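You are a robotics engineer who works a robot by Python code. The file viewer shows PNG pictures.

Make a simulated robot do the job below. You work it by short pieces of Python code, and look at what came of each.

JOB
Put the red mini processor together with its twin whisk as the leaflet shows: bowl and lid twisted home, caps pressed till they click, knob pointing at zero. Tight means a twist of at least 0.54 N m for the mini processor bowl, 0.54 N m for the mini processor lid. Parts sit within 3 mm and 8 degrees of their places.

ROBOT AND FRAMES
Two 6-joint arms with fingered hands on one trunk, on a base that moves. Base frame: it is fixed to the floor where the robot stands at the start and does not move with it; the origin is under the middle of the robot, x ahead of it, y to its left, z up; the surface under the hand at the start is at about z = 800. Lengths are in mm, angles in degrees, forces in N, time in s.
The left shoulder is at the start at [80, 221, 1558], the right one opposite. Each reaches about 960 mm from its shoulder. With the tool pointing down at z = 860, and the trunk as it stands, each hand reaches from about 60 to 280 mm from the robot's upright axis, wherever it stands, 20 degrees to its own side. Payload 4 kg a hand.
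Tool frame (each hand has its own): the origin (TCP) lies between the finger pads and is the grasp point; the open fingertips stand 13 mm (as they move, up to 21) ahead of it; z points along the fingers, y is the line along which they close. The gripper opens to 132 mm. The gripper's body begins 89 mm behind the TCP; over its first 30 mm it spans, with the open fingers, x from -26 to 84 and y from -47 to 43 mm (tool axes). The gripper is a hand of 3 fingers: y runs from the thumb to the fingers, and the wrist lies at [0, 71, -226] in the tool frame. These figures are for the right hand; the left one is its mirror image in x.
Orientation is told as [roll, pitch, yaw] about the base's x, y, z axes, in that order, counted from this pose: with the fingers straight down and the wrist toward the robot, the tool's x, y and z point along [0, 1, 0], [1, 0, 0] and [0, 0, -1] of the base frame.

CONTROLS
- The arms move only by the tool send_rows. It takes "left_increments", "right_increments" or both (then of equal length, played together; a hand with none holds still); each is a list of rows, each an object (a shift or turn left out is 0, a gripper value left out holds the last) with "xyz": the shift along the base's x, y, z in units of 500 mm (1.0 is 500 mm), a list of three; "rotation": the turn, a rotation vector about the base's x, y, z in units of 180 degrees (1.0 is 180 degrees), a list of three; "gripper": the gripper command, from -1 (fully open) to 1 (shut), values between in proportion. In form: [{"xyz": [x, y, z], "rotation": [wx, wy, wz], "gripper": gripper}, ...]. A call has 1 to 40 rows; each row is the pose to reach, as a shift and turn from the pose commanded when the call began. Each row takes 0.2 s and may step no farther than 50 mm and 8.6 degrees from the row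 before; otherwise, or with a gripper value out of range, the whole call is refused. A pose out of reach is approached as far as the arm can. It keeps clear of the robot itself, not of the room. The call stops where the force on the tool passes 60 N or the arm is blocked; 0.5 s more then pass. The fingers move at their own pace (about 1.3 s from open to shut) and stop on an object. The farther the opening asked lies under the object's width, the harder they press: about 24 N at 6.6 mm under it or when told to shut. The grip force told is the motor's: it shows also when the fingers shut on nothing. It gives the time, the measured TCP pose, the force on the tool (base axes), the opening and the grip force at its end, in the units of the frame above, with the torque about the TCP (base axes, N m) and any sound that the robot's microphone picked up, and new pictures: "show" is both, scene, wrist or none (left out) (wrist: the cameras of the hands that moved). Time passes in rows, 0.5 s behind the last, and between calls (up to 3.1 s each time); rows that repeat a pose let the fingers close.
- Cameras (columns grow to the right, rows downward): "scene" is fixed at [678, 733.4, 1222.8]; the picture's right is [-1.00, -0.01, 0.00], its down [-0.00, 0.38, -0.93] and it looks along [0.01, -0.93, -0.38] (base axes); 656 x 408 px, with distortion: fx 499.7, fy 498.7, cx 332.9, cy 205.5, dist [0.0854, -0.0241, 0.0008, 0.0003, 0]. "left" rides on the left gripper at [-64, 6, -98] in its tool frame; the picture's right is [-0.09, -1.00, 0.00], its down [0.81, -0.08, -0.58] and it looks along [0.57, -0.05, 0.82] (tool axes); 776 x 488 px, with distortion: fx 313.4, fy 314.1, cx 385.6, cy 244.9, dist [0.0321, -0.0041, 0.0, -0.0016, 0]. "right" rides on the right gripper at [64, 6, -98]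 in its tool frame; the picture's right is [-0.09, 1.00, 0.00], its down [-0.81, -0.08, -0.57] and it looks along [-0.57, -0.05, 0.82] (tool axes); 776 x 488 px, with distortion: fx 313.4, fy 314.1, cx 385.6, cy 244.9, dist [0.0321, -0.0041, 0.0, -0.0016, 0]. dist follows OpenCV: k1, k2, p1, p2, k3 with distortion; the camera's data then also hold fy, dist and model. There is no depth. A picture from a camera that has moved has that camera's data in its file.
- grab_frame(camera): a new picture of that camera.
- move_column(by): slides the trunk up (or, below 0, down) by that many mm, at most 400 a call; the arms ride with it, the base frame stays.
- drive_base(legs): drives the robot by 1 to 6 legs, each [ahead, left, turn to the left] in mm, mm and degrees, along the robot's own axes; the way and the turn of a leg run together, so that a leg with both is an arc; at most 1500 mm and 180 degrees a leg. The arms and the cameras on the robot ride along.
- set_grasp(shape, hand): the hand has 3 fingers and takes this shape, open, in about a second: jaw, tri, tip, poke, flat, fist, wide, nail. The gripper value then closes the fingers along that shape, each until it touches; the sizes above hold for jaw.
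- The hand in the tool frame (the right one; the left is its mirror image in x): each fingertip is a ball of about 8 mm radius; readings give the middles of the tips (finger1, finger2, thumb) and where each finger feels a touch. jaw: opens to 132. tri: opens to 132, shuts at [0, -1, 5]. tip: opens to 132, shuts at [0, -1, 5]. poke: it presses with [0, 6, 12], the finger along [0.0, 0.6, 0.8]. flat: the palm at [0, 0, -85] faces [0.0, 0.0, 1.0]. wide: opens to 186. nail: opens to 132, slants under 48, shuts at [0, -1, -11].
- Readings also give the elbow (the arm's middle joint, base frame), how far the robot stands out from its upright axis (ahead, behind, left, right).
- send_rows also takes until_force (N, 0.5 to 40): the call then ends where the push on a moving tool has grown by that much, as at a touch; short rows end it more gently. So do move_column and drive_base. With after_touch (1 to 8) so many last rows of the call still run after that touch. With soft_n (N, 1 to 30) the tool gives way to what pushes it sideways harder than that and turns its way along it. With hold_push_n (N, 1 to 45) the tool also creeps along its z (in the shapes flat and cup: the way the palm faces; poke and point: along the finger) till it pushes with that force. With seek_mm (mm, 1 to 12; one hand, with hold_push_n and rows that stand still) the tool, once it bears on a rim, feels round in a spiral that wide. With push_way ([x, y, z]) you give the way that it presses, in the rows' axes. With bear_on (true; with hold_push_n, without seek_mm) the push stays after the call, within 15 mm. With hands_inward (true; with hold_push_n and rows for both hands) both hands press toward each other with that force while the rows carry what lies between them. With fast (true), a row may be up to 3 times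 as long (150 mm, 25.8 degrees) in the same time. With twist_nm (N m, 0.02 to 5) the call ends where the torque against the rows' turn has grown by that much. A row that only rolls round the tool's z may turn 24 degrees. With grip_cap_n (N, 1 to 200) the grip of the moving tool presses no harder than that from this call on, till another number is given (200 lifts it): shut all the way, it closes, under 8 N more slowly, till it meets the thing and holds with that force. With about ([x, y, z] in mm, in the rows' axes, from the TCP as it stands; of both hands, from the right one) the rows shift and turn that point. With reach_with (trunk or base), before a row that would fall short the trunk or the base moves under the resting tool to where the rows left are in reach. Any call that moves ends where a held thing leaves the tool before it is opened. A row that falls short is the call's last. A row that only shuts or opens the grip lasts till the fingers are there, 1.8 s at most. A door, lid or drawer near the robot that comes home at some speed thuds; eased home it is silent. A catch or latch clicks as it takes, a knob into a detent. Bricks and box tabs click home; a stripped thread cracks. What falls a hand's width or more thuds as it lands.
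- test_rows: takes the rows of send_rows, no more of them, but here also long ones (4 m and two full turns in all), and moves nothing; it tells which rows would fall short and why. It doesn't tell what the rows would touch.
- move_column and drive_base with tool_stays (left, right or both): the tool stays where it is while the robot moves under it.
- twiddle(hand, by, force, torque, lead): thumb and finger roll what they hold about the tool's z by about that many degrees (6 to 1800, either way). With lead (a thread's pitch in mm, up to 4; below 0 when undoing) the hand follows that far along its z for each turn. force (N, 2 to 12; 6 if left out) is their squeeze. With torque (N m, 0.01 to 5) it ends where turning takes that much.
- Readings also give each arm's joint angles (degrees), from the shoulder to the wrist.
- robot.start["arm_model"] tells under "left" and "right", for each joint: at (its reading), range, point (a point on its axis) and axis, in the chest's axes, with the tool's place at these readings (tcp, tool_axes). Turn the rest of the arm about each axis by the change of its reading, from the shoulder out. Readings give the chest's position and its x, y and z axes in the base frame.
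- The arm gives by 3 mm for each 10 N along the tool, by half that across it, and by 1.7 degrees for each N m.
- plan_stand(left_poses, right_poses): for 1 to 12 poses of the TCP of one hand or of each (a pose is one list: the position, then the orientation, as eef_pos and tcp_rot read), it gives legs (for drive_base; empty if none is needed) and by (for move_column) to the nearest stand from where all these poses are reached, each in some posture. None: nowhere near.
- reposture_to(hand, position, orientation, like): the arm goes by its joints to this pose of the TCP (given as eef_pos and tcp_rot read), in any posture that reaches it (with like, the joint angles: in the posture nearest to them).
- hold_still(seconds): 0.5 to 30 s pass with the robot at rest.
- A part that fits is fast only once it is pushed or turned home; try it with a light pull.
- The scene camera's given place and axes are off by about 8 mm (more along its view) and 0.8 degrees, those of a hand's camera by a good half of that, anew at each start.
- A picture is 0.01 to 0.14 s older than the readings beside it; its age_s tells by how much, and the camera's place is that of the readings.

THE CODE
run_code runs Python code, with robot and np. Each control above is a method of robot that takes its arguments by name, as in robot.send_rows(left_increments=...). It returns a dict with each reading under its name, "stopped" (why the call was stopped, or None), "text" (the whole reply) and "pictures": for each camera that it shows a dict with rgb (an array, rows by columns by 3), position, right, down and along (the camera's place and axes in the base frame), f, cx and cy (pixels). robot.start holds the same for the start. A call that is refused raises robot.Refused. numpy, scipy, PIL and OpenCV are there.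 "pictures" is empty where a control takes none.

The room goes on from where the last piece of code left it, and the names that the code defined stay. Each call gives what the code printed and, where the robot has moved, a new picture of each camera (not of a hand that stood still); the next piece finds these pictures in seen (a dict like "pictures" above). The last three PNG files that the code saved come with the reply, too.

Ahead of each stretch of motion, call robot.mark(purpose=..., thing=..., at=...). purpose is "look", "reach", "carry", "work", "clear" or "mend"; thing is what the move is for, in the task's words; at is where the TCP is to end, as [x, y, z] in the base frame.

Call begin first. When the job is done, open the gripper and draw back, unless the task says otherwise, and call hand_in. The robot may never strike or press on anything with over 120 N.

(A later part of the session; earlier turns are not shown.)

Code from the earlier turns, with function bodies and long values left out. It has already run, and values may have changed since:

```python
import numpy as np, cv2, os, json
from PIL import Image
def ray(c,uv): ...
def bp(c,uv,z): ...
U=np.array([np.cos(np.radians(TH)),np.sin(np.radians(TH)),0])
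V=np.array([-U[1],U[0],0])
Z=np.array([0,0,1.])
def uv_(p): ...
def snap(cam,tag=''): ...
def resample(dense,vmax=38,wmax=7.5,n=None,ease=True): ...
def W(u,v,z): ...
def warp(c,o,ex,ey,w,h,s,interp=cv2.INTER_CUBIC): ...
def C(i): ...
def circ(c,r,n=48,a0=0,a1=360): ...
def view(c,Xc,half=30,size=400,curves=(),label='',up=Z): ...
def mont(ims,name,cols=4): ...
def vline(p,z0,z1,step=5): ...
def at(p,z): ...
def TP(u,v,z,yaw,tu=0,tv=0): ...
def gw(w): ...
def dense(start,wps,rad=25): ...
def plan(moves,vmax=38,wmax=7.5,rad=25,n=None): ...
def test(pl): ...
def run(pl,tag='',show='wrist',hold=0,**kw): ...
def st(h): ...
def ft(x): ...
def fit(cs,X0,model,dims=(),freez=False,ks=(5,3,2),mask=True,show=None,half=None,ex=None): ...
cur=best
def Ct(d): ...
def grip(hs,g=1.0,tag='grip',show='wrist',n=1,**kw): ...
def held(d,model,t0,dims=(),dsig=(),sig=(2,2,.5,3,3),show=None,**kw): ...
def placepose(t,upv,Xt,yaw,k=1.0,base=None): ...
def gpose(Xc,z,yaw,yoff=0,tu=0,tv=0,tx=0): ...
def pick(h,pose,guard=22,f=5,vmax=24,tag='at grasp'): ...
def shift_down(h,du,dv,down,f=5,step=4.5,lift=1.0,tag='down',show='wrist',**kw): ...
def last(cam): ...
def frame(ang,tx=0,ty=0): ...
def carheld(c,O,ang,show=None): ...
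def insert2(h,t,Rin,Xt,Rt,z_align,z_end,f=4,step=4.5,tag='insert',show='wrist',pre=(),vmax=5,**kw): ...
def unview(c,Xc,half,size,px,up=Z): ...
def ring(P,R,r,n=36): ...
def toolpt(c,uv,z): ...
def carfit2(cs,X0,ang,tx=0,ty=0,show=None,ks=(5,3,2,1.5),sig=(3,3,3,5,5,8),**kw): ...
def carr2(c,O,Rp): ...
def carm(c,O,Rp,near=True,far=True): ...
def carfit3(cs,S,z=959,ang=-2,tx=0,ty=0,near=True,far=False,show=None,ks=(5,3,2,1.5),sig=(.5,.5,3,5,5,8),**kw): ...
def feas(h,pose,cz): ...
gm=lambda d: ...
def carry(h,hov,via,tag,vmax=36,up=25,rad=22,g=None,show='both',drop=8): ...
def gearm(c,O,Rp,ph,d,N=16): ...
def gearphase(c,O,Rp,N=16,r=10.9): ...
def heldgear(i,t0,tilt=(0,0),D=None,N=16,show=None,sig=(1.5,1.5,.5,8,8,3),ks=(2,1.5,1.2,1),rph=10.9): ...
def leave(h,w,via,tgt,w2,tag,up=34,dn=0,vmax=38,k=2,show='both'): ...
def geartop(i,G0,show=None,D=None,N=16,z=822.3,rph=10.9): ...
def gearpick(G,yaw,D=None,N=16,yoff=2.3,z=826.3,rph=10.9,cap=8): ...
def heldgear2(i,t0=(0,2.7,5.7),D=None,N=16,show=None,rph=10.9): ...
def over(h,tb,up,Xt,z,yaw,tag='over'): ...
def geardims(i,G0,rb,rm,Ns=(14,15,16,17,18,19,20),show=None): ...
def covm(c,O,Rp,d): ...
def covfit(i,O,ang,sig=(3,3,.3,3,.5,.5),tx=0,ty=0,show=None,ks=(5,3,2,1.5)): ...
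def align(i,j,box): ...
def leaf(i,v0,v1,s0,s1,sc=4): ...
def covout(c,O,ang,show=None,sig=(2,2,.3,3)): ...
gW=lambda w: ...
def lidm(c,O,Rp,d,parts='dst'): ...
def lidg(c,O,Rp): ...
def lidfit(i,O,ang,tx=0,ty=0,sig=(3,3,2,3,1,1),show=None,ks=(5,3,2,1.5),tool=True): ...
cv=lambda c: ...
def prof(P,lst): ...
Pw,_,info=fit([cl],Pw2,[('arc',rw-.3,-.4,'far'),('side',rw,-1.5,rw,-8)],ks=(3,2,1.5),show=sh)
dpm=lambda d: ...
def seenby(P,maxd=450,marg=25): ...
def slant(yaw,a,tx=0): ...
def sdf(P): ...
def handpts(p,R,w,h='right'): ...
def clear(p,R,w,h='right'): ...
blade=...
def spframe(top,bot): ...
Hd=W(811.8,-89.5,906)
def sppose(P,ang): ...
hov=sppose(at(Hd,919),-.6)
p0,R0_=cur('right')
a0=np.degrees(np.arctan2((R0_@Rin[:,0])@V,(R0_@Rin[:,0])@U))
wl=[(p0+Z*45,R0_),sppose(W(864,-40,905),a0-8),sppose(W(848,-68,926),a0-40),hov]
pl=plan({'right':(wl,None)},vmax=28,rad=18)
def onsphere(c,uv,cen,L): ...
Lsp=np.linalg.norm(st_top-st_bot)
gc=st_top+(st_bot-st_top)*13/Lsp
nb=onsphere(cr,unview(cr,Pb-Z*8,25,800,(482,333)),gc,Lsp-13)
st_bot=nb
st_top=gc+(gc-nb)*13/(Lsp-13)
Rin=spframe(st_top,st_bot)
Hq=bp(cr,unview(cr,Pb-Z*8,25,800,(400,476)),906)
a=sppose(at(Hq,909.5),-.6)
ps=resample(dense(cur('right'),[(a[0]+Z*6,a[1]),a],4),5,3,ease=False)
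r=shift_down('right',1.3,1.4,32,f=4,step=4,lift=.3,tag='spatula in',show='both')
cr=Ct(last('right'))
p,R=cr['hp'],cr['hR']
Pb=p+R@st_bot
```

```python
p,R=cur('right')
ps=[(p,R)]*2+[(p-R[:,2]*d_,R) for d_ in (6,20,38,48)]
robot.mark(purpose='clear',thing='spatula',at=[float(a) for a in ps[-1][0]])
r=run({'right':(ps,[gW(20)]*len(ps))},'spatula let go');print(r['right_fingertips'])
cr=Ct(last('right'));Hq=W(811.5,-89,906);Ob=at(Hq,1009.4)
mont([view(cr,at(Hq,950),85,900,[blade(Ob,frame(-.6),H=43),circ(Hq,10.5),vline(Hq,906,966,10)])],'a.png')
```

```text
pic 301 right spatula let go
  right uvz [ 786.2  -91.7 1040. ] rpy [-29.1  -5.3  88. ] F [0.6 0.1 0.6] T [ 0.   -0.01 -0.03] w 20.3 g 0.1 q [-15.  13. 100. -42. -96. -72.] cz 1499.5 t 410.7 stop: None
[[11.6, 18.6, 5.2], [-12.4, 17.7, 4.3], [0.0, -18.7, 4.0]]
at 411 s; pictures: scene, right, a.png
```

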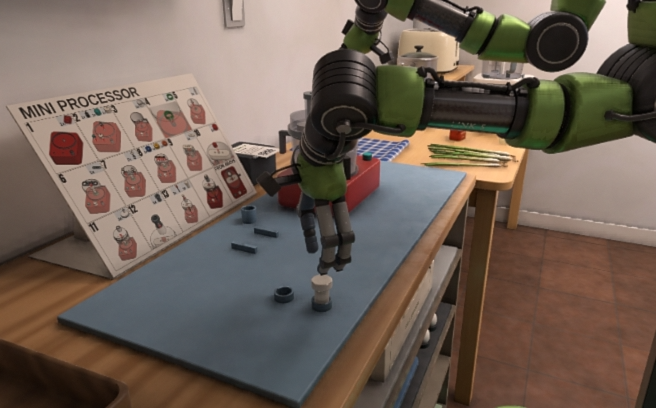

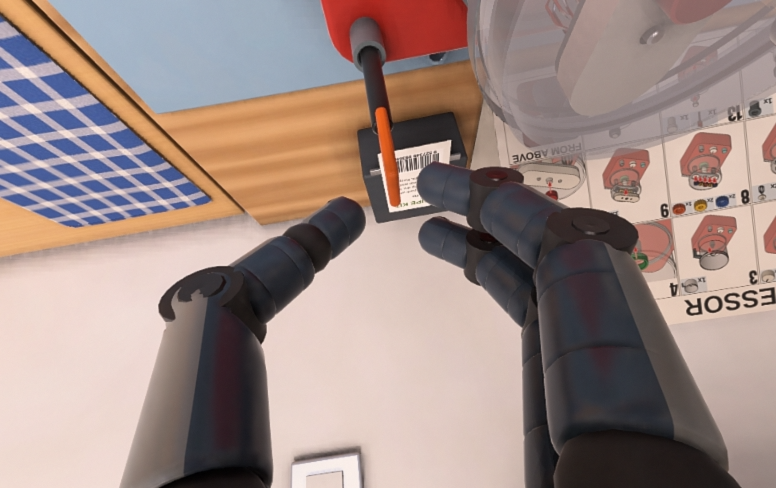

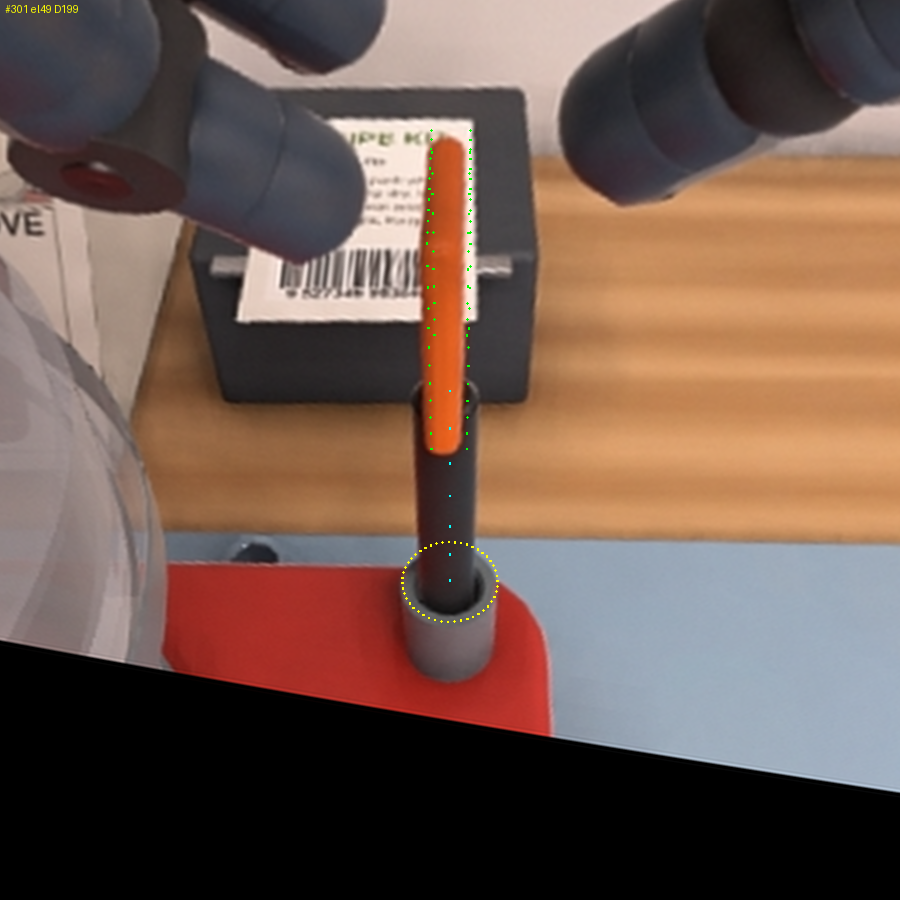

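```python
wpm=lambda d:[('arc',d[0]-.3,-.4,'far'),('side',d[0],-1.5,d[0],-8),('arc',d[0]-1.1,0,(-70,70))]
cl=Ct(snap('left')['id']);sh=[];Pw,d,info=fit([cl],at(Pw,857),wpm,dims=(15,),ks=(4,2,1.5),show=sh);print(uv_(Pw),d,info);rw=d[0]
gp=gpose(Pw,858,135,1.5,tx=-1.5);pk=(W(690,-175,1075),slant(148,20))
pl=plan({'right':([(W(755,-115,1065),slant(100,28,-3)),pk],gW(20)),'left':([(gp[0]+Z*20,gp[1])],gw(44))},vmax=30)
if test(pl):
    robot.mark(purpose='reach',thing='white pusher',at=[float(a) for a in gp[0]])
    r=run(pl,'approach',show='wrist');cr=C(last('right'))
    cl=Ct(last('left'));Pw,d,info=fit([cl],Pw,wpm([rw]),ks=(4,2,1.5));gp=gpose(Pw,858,135,1.5,tx=-1.5)
    r=pick('left',gp,guard=22,f=3)
    cl=Ct(last('left'));Pw,d,info=fit([cl],Pw,wpm([rw]),ks=(4,2,1.5),show=sh);t=cl['hR'].T@(Pw-cl['hp']);print(uv_(Pw),info,t)
    sh.append(view(cr,W(770,0,970),130,800));mont(sh,'a.png')
```

```text
pic 302 left 
[585.19 399.84 857.  ] [15.03] n=63 med=0.28 inl=0.86
right 11 margin 20 err 0.2 qend [   8.    2.  122.   -1.  -80. -149.]
left 11 margin 33 err 0.1 qend [ 27.  -6.  99.  37. -82. 106.]
every row is in reach
  pic 303 right approach
  pic 304 left approach
  right uvz [ 690.3 -175.5 1076.1] rpy [-20.1  -0.3 148.1] F [ 0.7 -0.3  0. ] T [-0.02  0.   -0.01] w 20.5 g 0.0 q [   8.    2.  123.   -1.  -81. -149.] cz 1498.8 t 413.5 stop: None
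  left uvz [586.7 399.8 877.9] rpy [  0.2  -1.5 135.3] F [-0.6  1.4  0.2] T [ 0.04 -0.04 -0.01] w 44.0 g 0.1 q [ 28.  -6. 100.  37. -82. 106.] cz 1498.8 t 413.5 stop: None
  pic 305 left at grasp
  left uvz [585.7 399.7 858.2] rpy [ -0.2  -1.3 134.7] F [ 0.3 -0.3 -1.2] T [0.02 0.03 0.01] w 44.0 g 0.0 q [ 28.  -6.  96.  37. -79. 103.] cz 1498.8 t 414.9 stop: None
   touch None
[585.33 400.91 857.  ] n=61 med=0.31 inl=0.82 [-0.61  1.12  1.18]
at 415 s; pictures: scene, right, left
```

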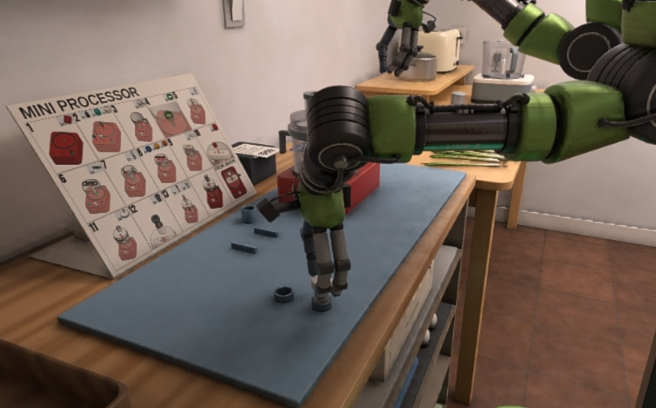

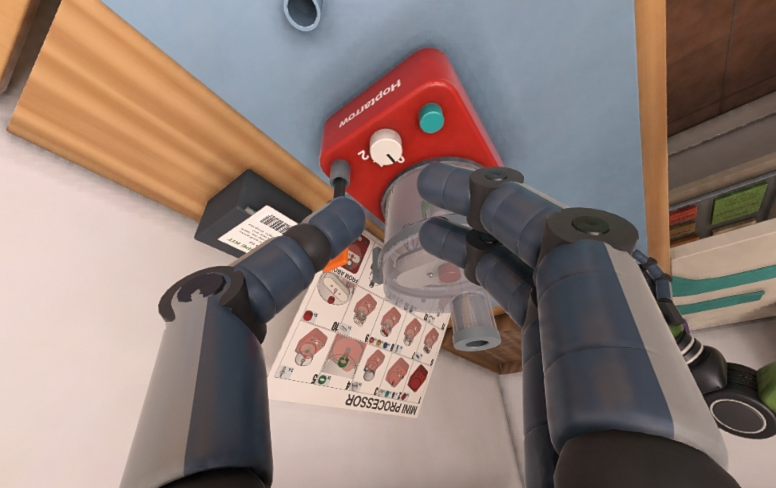

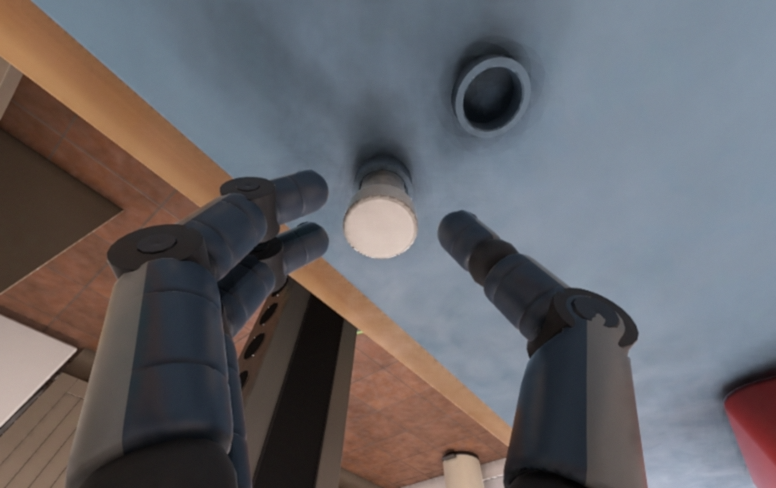

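```python
r=grip('left',1.0,grip_cap_n=12,n=2);tc=r.get('left_touch');print(tc);sh=[]
wp2=wpm([15.03])+[('arc',15,-11.5,(-50,50)),('side',10.4,-22,10.4,-30)]
t,up,_=held(last('left'),wp2,[-.3,1.5,1.2,1.3,0],show=sh,ks=(3,2,1.5))
if tc and all(a is not None for a in tc):
    Dq=W(756.8,68.5,1051.5);tb=t-up*44.5
    hov=placepose(tb,up,at(Dq,1076),120)
    robot.mark(purpose='carry',thing='white pusher',at=[float(a) for a in at(Dq,1064)])
    r=carry('left',hov,[TP(640,300,1010,131),TP(725,135,1124,123),(hov[0]+W(-10,22,4),hov[1])],'pusher hover',up=30)
    cl=Ct(last('left'));cr=C(snap('right')['id'])
    wp3=wpm([15.03])+[('arc',15,-11.5,(-50,50)),('side',10.4,-25,10.4,-43),('arc',10.2,-44,(-70,70))]
    t,up,_=held(cl['id'],wp3,list(t)+[1.3,0],show=sh,ks=(4,2.5,1.5),sig=(2,2,.5,5,5));tb=t-up*44.5;Pg=cl['hp']+cl['hR']@tb;print('bottom',uv_(Pg),uv_(cl['hR']@up))
    Dq,_,info=fit([cl],Dq,[('arc',24.2,0,(-100,100)),('arc',11.4,0,(-70,70))],show=sh,ks=(5,3,1.5));print('dark',uv_(Dq),info)
    sh.append(view(cr,Dq+Z*20,60,500))
mont(sh,'c.png',4)
```

```text
pic 306 left grip
  >> left_mean force: [-0.09, 0.01, -0.11] | right_mean force: [-0.04, -0.19, 0.12]
  left uvz [585.7 399.5 857.9] rpy [ -0.2  -1.3 134.7] F [-0.1 -0.3  0. ] T [-0.    0.03 -0.01] w 22.9 g 12.1 q [ 28.  -6.  96.  37. -79. 103.] cz 1498.8 t 416.7 stop: None
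   tips [[-11.6, 20.4, 5.5], [12.1, 20.0, 5.9], [0.4, -17.7, 3.0]]
[[-7.9, 15.1, 4.8], [8.4, 15.0, 4.7], [0.2, -12.4, 4.0]]
held [-0.17  2.65  1.43  1.71  1.42] n=47 med=0.25 inl=0.68
[((586.0), (399.0), (875.0)), ((593.0), (386.0), (905.0)), ((604.0), (366.0), (930.0)), ((615.0), (345.0), (954.0)), ((626.0), (325.0), (979.0)), ((638.0), (304.0), (1004.0)), ((650.0), (280.0), (1024.0)), ((663.0), (254.0), (1041.0)), ((677.0), (229.0), (1059.0)), ((690.0), (203.0), (1077.0)), ((703.0), (177.0), (1095.0)), ((716.0), (152.0), (1113.0)), ((731.0), (123.0), (1124.0)), ((745.0), (95.0), (1125.0)), ((754.0), (76.0), (1124.0)), ((758.0), (66.0), (1122.0))]
left 16 margin 18 err 0.2 qend [-19.  28.  96.  23. -93. 146.]
every row is in reach
  pic 307 scene pusher hover
  pic 308 left pusher hover
  left uvz [ 756.3   66.2 1121.3] rpy [ -1.4  -1.9 120.2] F [0.4 1.2 0.1] T [0.01 0.03 0.  ] w 21.6 g 11.4 q [-20.  28.  98.  23. -93. 147.] cz 1499.1 t 421.4 stop: None
[[-11.7, 18.4, 5.1], [11.5, 19.2, 5.3], [-0.1, -18.8, 4.1]] [[-8.3, 13.9, 5.6], [7.9, 13.8, 4.8], [0.7, -12.8, 3.6]]
  pic 309 right 
held [ 0.32  2.59  1.86  2.29 -0.88] n=71 med=0.26 inl=0.86
bottom [ 756.47   69.   1075.05] [-0.04 -0.01  1.  ]
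dark [ 757.2    68.73 1051.5 ] n=67 med=0.68 inl=0.55
at 421 s; pictures: scene, left, c.png
```

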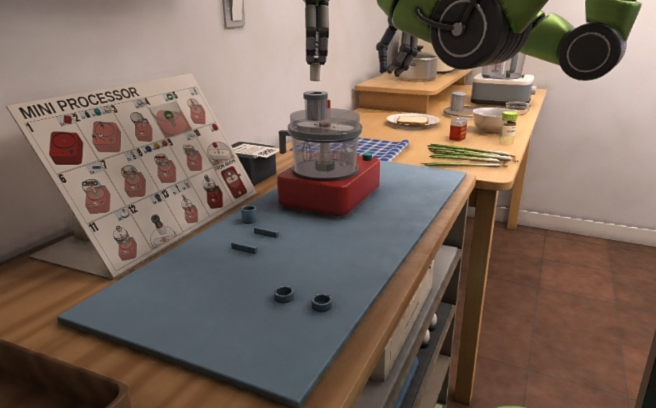

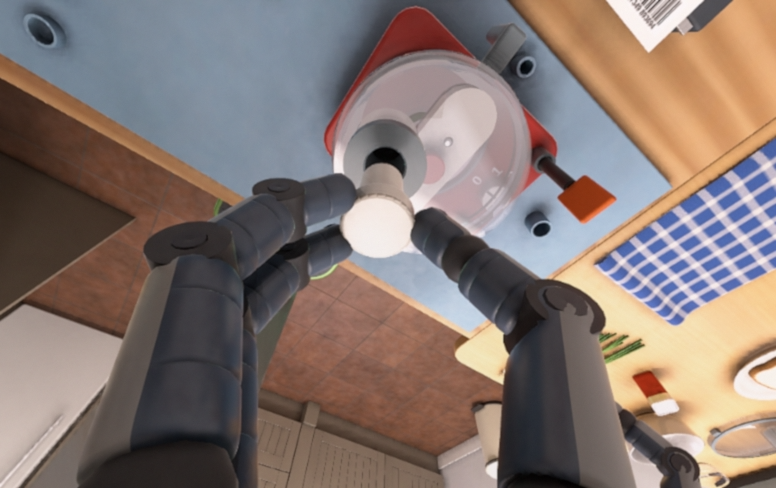

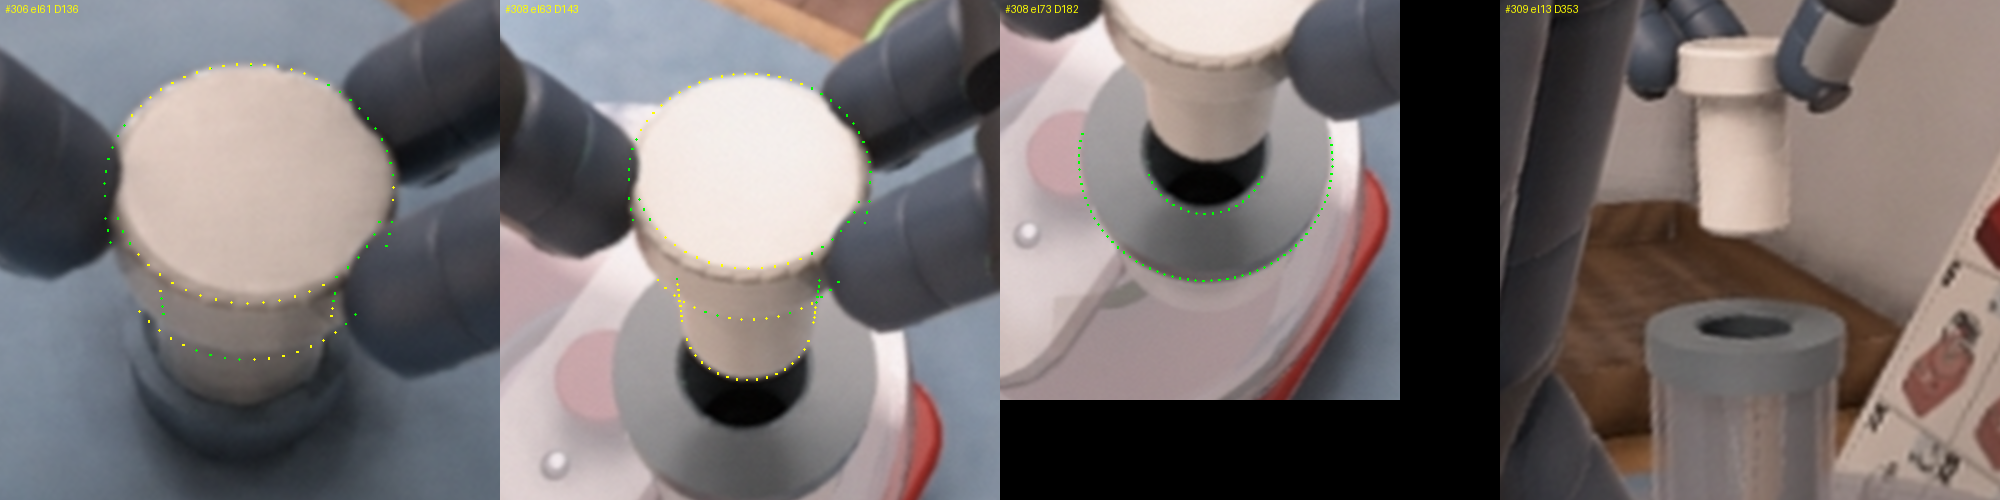

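```python
Dq=W(755.9,68.1,1051.5)
r=over('left',tb,up,Dq,1055.5,120,'over bore')
cl=Ct(last('left'));cr=C(snap('right')['id']);sh=[]
t,up,_=held(cl['id'],wp3,list(t)+[2.3,-.9],show=sh,ks=(3,2,1.5),sig=(2,2,.5,5,5));tb=t-up*44.5;Pg=cl['hp']+cl['hR']@tb;print('bottom',uv_(Pg),uv_(cl['hR']@up))
Dq2,_,info=fit([cl],Dq,[('arc',24.2,0,(75,130)),('arc',24.2,0,(230,285)),('arc',24.2,-10,(-45,45))],show=sh,ks=(3,2,1.5));print('dark',uv_(Dq2),info)
sh+=[view(cl,Dq,20,500,[circ(Dq2,11.4)]),view(cr,Dq+Z*10,35,500),view(C(last('scene')),Dq+Z*10,50,500)];mont(sh,'c.png',3)
```

```text
pic 310 scene over bore
  pic 311 left over bore
  left uvz [ 758.4   67.6 1102.5] rpy [  0.6  -2.2 120.2] F [ 0.4 -0.1  0.1] T [-0.02  0.01 -0.02] w 21.6 g 12.3 q [-19.  27.  95.  24. -92. 146.] cz 1499.1 t 422.7 stop: None
  pic 312 right 
held [ 0.5   2.52  2.21  2.16 -0.91] n=69 med=0.25 inl=0.87
bottom [ 756.87   69.7  1055.94] [-0. -0.  1.]
dark [ 756.45   69.02 1051.5 ] n=45 med=0.10 inl=1.00
at 423 s; pictures: scene, left, c.png
```

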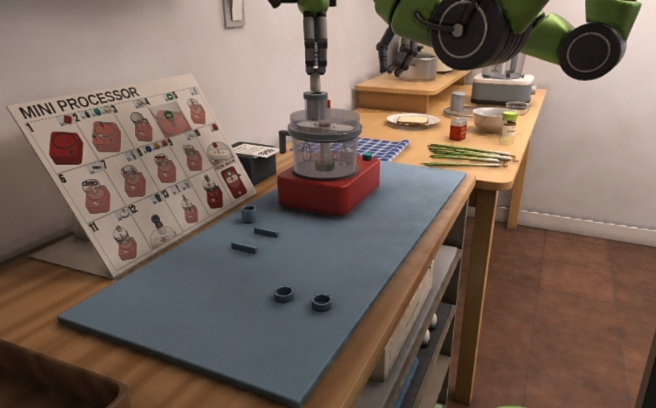

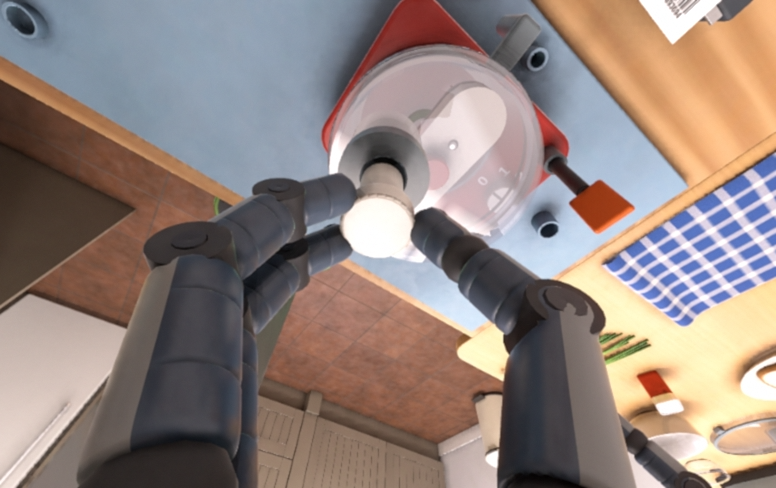

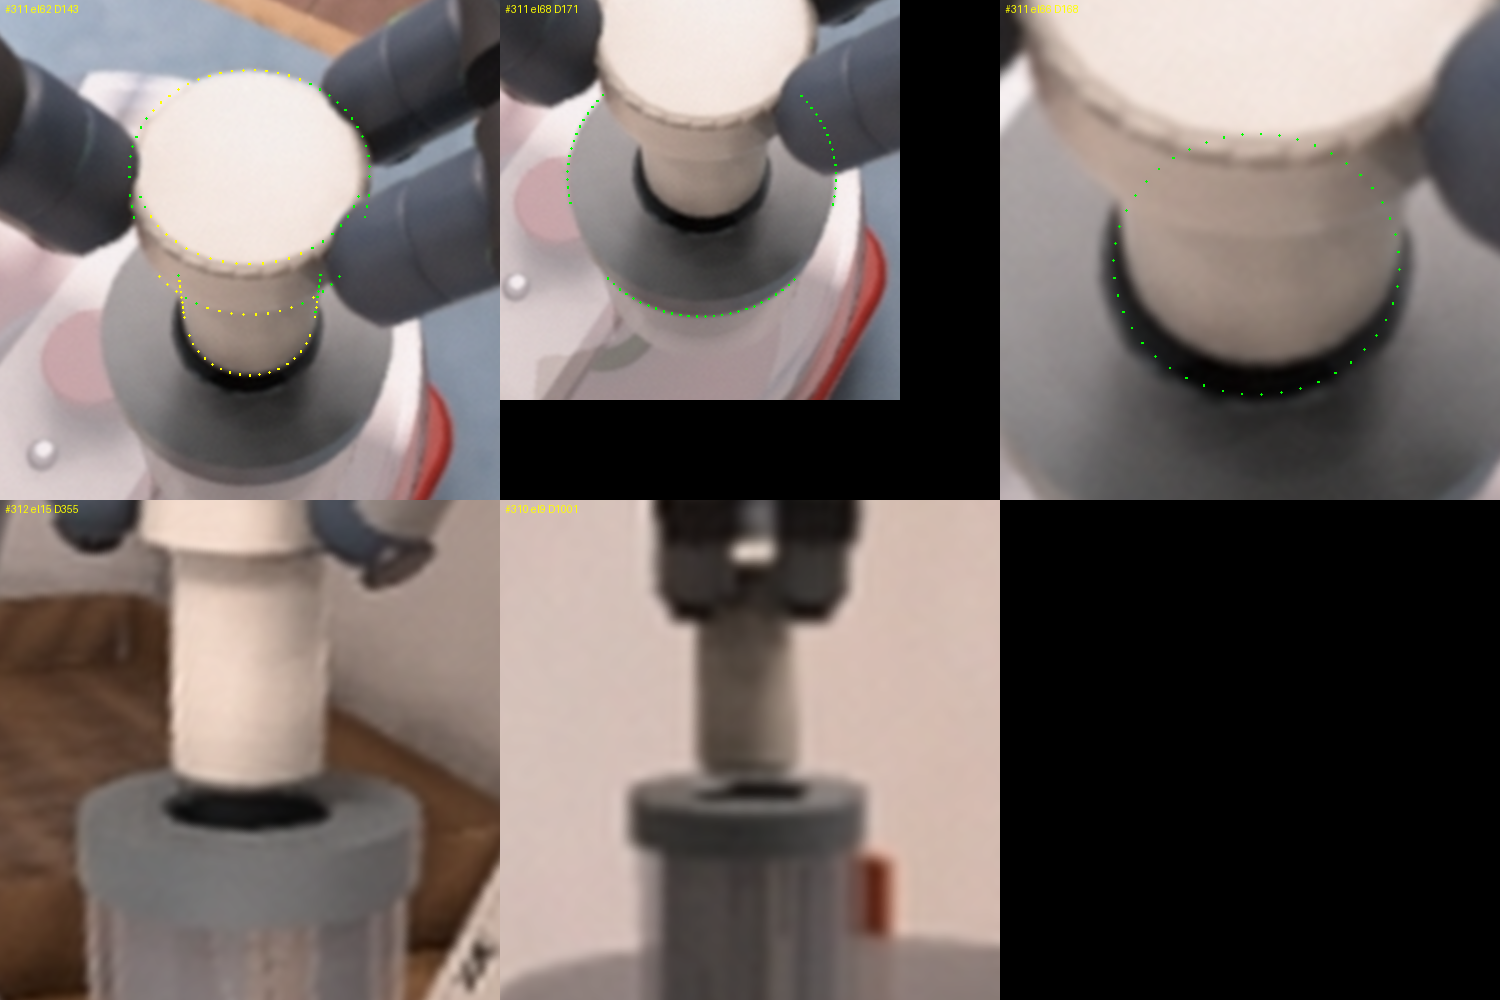

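```python
import inspect
print(cur('left'))
print(cur('right'))
```

```text
(array([ 718.18, -253.03, 1102.55]), array([[-0.99, -0.1 , -0.01],
       [-0.1 ,  0.99,  0.04],
       [ 0.01,  0.04, -1.  ]]))
(array([ 554.97, -446.18, 1075.74]), array([[-0.78, -0.55,  0.28],
       [-0.52,  0.83,  0.2 ],
       [-0.35,  0.01, -0.94]]))
at 423 s; pictures: none, as the robot has not moved
```

```python
p,R=cur('left')
robot.mark(purpose='carry',thing='white pusher',at=[float(a) for a in (p+W(-.3,-.4,0)-Z*37)])
r=shift_down('left',-.3,-.4,42,f=4,step=4.5,lift=0,show='both')
print(r['text'][:1500])
print(uv_(cur('left')[0]))
```

```text
pic 313 scene down
  pic 314 left down
  left uvz [ 760.9   66.  1068. ] rpy [  0.6  -2.  120.2] F [-0.3 -0.   1.7] T [-0.   -0.04 -0.01] w 21.6 g 12.0 q [-19.  25.  92.  24. -87. 144.] cz 1499.0 t 425.7 stop: stopped in row 12 (left hand): the force on the tool changed by as much as was asked; the commanded pose now lies on the row's line, as far along as the tool got
time_s: 425.7
left_eef_pos: [719.3, -255.0, 1067.3]
left_tcp_rot: [0.6, -2.1, 95.7]
left_ft_force: [-0.3, 0.1, 1.7]
left_torque: [-0.02, -0.04, -0.01]
left_width: 21.6
left_grasp_force: 12.0
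left_shape: tip
left_fingertips: [[-11.7, 18.4, 5.1], [11.5, 19.2, 5.3], [-0.1, -18.8, 4.1]]
left_touch: [[-7.6, 15.4, 4.5], [8.1, 14.3, 5.4], [0.0, -12.8, 4.8]]
left_joint angles: [-18.8, 25.2, 0.0, 91.6, 24.3, -86.9, 144.3]
left_elbow: [477.9, 31.2, 1177.4]
right_eef_pos: [555.5, -447.9, 1075.0]
right_tcp_rot: [-20.1, -0.4, 123.5]
right_ft_force: [1.2, 0.0, -0.1]
right_torque: [0.02, -0.01, 0.03]
right_width: 20.5
right_grasp_force: 0.1
right_shape: wide
right_fingertips: [[11.6, 18.6, 5.2], [-12.4, 17.7, 4.3], [0.0, -18.7, 4.0]]
right_joint angles: [8.5, 1.8, 0.0, 122.7, -0.8, -80.8, -149.2]
right_elbow: [197.6, -265.0, 1126.7]
left joints allow a turn about the tool's z of: [60.0, -30.0]
trunk travel left (down, up): [-752.0, 88.0]
robot x, y, heading: [171.0, -7.4, -24.3]
stands out: [684.0, 290.0, 311.0, 353.0]
chest position: [174.9, -6.7, 1499.0]
chest axes: [[0.9105, -0.4135, -0.0027], [0.4135, 0.9105, 0.0006], [0.0022, -0.0017, 1.0]]
stopped in row 12 (left hand): the force on the tool changed by as much as was asked; the commanded pose now lies on the row's line, as far along as the tool got
[ 760.93   65.96 1068.05]
at 426 s; pictures: scene, left
```

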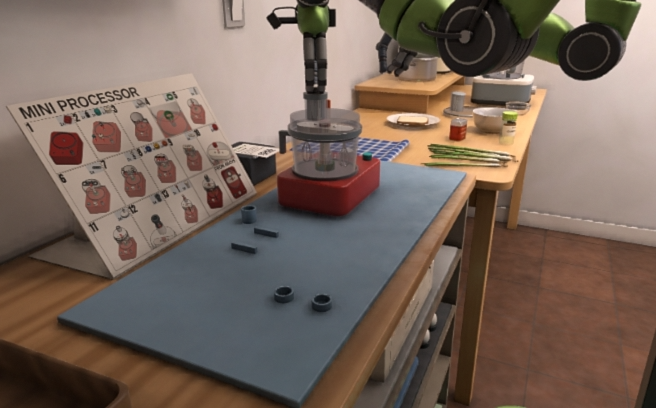

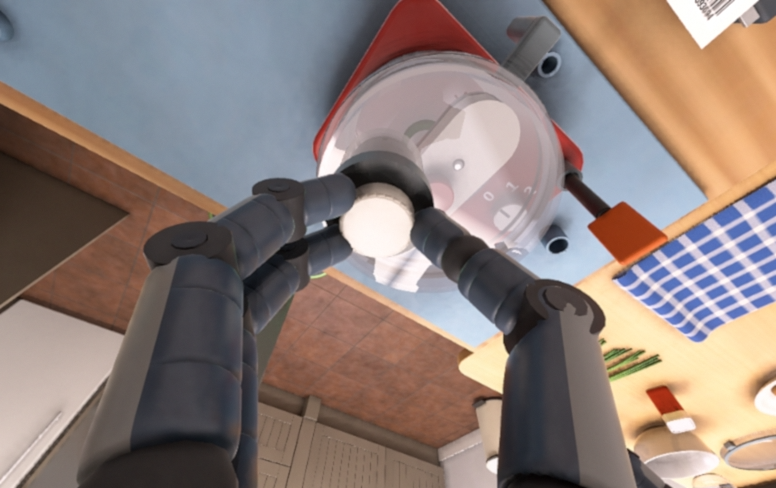

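```python
i=snap('right'); print(i)
j=snap('scene')
```

```text
  pic 315 right 
{'position': array([ 474.3, -493.6, 1145.1]), 'right': array([-0.48,  0.88,  0.04]), 'down': array([0.52, 0.25, 0.82]), 'along': array([ 0.71,  0.41, -0.57]), 'f': 313.4, 'cx': 385.6, 'cy': 244.9, 'fy': 314.1, 'dist': array([ 0.03, -0.  ,  0.  , -0.  ,  0.  ]), 'model': 'radial', 'age_s': 0.04, 'rgb': array([[[217, 155, 100],
        [217, 156, 101],
        [219, 157, 103],
        ...,
        [ 87,  55,  40],
        [ 90,  57,  43],
        [ 90,  57,  43]],

       [[218, 156, 101],
        [218, 156, 101],
        [219, 157, 102],
        ...,
        [ 90,  58,  43],
        [ 89,  57,  43],
        [ 89,  56,  42]],

       [[219, 156, 101],
        [217, 155, 100],
        [218, 156, 101],
        ...,
        [ 89,  57,  42],
        [ 90,  57,  43],
        [ 89,  55,  41]],

       ...,

       [[216, 196, 185],
        [217, 196, 185],
        [218, 197, 186],
        ...,
        [178, 159, 149],
        [178, 159, 150],
        [179, 160, 151]],

       [[218, 197, 187],
        [217, 197, 186],
        [216, 196, 186],
        ...,
        [177, 157, 148],
        [177, 158, 149],
        [177, 158, 149]],

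       [[215, 194, 184],
        [217, 196, 186],
        [218, 197, 187],
        ...,
        [177, 156, 148],
        [176, 157, 148],
        [176, 158, 149]]], shape=(488, 776, 3), dtype=uint8), 'cam': 'right', 'tag': '', 'id': 315, 'hp': array([ 555.5, -447.9, 1075. ]), 'hR': array([[-0.78, -0.55,  0.28],
       [-0.52,  0.83,  0.2 ],
       [-0.34,  0.01, -0.94]]), 'tips': [[11.6, 18.6, 5.2], [-12.4, 17.7, 4.3], [0.0, -18.7, 4.0]], 'bp': array([ 555.66, -447.23, 1075.18]), 'bR': array([[-0.78, -0.55,  0.28],
       [-0.52,  0.83,  0.2 ],
       [-0.34,  0.01, -0.94]])}
  pic 316 scene
at 426 s; pictures: none, as the robot has not moved
```

```python
P=W(757,68,1055)
mont([view(C(315),P,40,520),view(C(316),P,40,520),view(C(314),P,40,520)],'x.png')
```

```text
at 426 s; pictures: x.png
```

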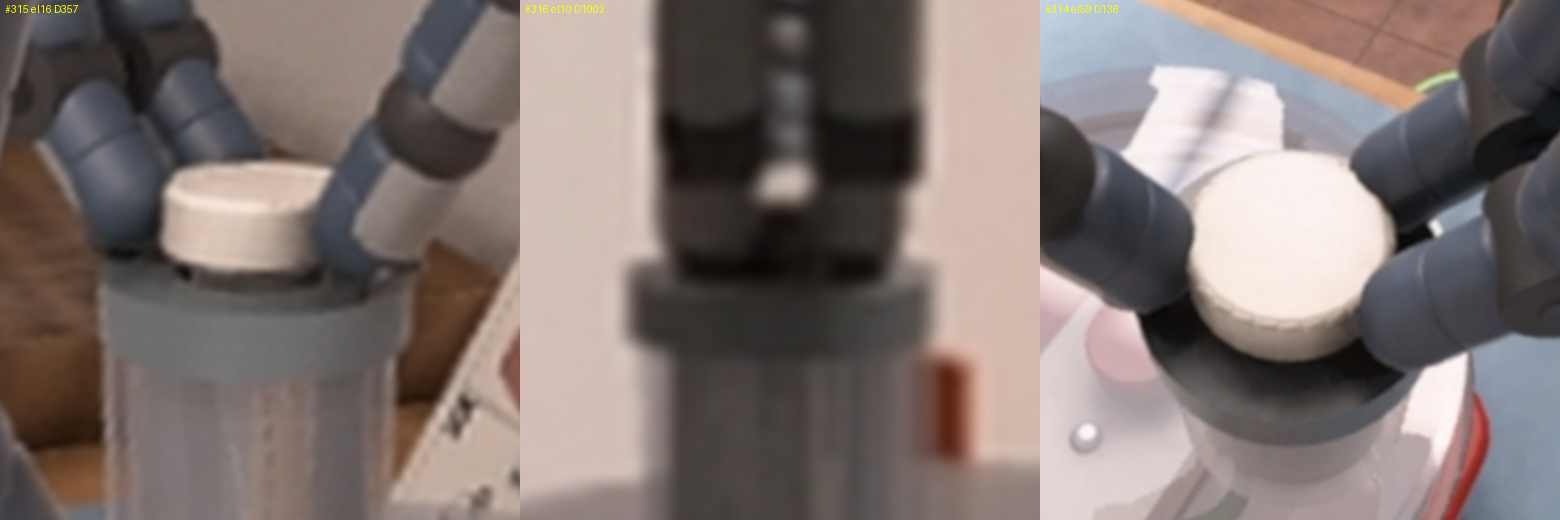

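```python
tgt=TP(700,250,1120,145)
print(tgt)
```

```text
(array([ 740.65,  -62.79, 1120.  ]), array([[-0.86, -0.51,  0.  ],
       [-0.51,  0.86,  0.  ],
       [ 0.  ,  0.  , -1.  ]]))
at 426 s; pictures: none, as the robot has not moved
```

```python
robot.mark(purpose='clear',thing='white pusher',at=[float(a) for a in tgt[0]])
r=leave('left',42,[TP(745,110,1115,126)],tgt,90,'leave_white',up=40,dn=-1.5)
if r is not None:
    print(r['stopped']); print([l for l in r['text'].split('\n') if 'sound' in l.lower() or 'heard' in l.lower()])
st('left')
d=snap('right')
P=W(757,68,1055)
mont([view(d,P,40,520),view(last('scene'),P,40,520),view(last('left'),P,40,520)],'x.png')
```

```text
[((761), (66), (1070)), ((761), (66), (1070)), ((761), (66), (1084)), ((756), (79), (1109)), ((746), (108), (1114)), ((736), (137), (1116)), ((727), (166), (1117)), ((718), (195), (1118)), ((709), (223), (1119)), ((703), (241), (1120)), ((700), (250), (1120))]
left 11 margin 18 err 0.1 qend [  0.  14. 118.  22. -97. 154.]
every row is in reach
  pic 317 scene leave_white
  pic 318 left leave_white
  left uvz [ 697.4  250.2 1118.8] rpy [  0.2  -0.5 144.8] F [ 0.3 -0.4  0.2] T [0.02 0.01 0.01] w 90.9 g 0.1 q [  0.  13. 119.  22. -98. 154.] cz 1499.6 t 429.0 stop: None
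None
[]
  left uvz [ 697.4  250.2 1118.8] rpy [  0.2  -0.5 144.8] F [ 0.3 -0.4  0.2] T [0.02 0.01 0.01] w 90.9 g 0.1 q [  0.  13. 119.  22. -98. 154.] cz 1499.6 t 429.0 stop: None
  pic 319 right 
Traceback (most recent call last):
  File "code223", line 8, in <module>
    mont([view(d,P,40,520),view(last('scene'),P,40,520),view(last('left'),P,40,520)],'x.png')
                           ~~~~^^^^^^^^^^^^^^^^^^^^^^^^
  File "code16", line 7, in view
    o=np.array(c['position']);d=np.array(Xc)-o;D=np.linalg.norm(d);d=d/D
               ~^^^^^^^^^^^^
TypeError: 'int' object is not subscriptable
at 429 s; pictures: scene, left
```

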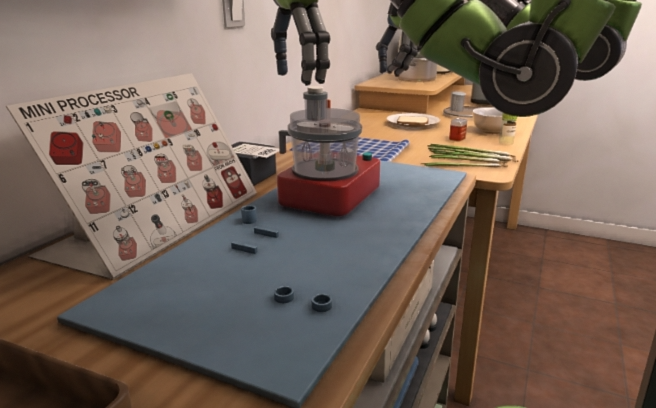

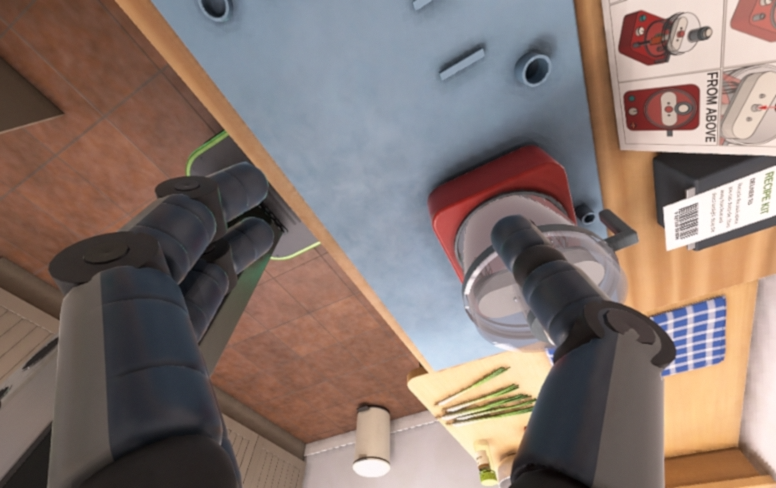

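```python
P=W(757,68,1055)
mont([view(C(319),P,40,520),view(C(317),P,40,520),view(C(319),W(756,10,950),150,520)],'x.png')
Image.fromarray(C(319)['rgb']).resize((1552,976),Image.LANCZOS).save('y.png')
```

```text
at 429 s; pictures: x.png, y.png
```

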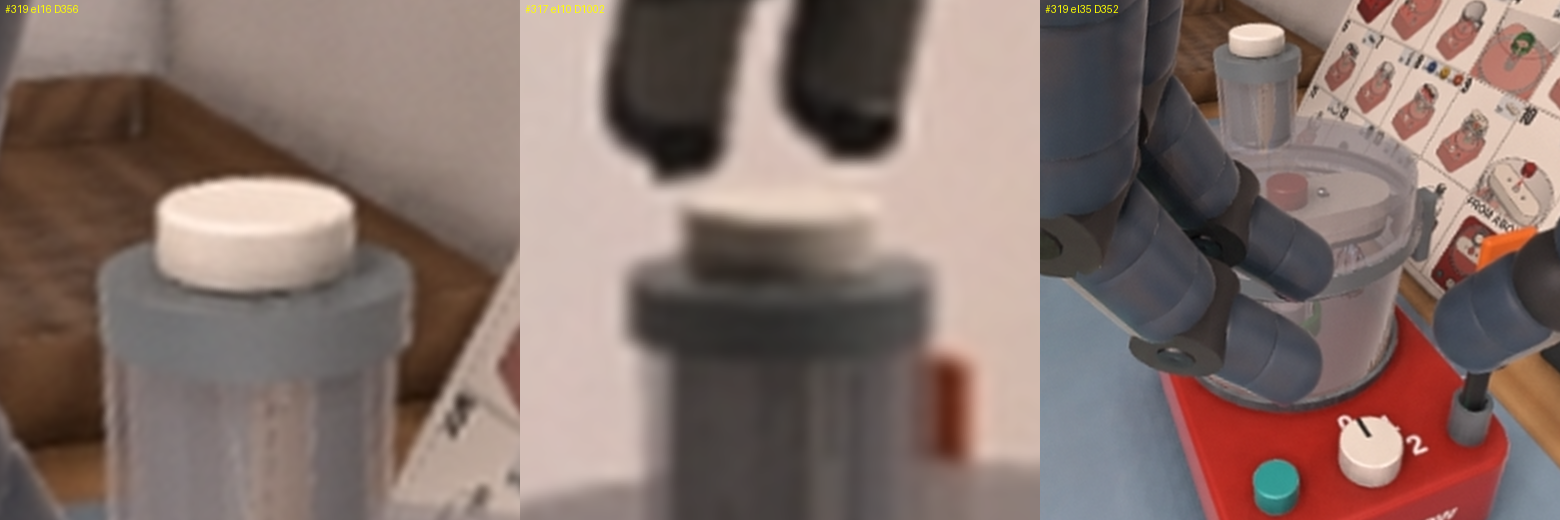

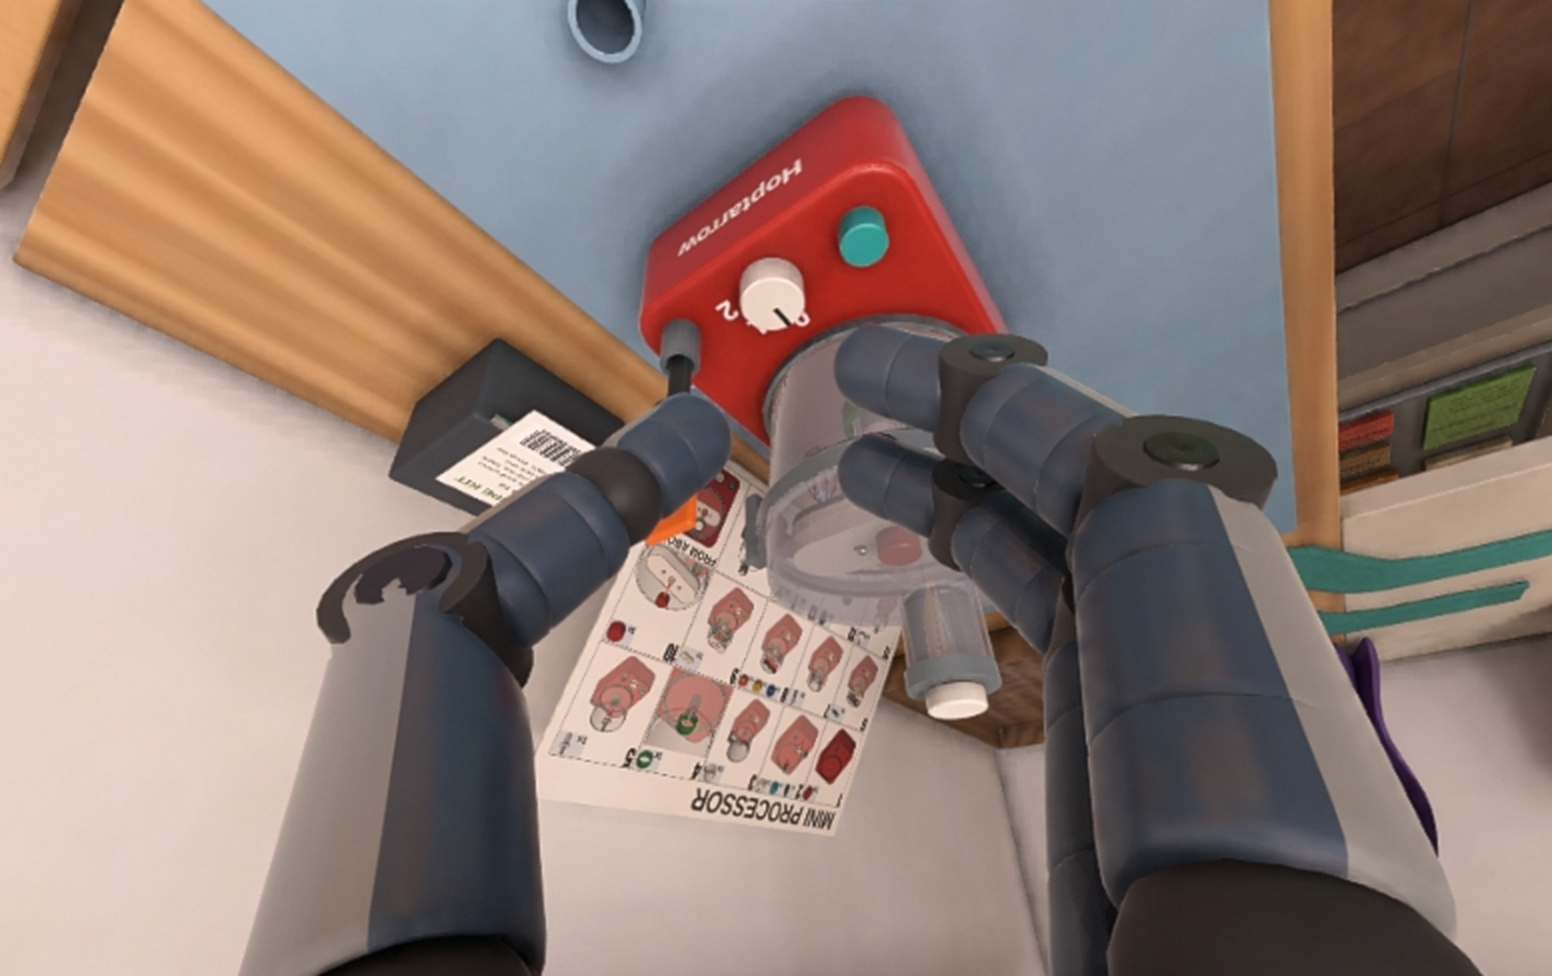

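```python
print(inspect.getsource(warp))
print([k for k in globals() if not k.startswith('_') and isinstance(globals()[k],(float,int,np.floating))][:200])
im=Image.fromarray(C(318)['rgb']).crop((596,0,776,160)).rotate(90,expand=True).resize((960,1080),Image.LANCZOS);im.save('y.png')
im=Image.fromarray(C(319)['rgb']).crop((340,105,440,185)).rotate(180).resize((1000,800),Image.LANCZOS);im.save('x.png')
```

```text
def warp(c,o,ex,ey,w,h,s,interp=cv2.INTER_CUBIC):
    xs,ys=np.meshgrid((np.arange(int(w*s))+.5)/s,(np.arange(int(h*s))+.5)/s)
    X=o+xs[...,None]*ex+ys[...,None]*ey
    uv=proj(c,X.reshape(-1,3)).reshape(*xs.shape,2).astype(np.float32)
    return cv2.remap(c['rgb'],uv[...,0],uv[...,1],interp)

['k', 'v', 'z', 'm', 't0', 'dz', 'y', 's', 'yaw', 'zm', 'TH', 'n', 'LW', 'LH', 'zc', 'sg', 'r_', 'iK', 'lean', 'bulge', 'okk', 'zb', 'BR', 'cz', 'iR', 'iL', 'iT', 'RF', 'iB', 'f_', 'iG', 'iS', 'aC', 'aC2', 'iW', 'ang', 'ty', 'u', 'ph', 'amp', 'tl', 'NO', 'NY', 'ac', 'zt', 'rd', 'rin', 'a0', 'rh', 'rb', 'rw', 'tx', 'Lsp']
at 429 s; pictures: y.png, x.png
```

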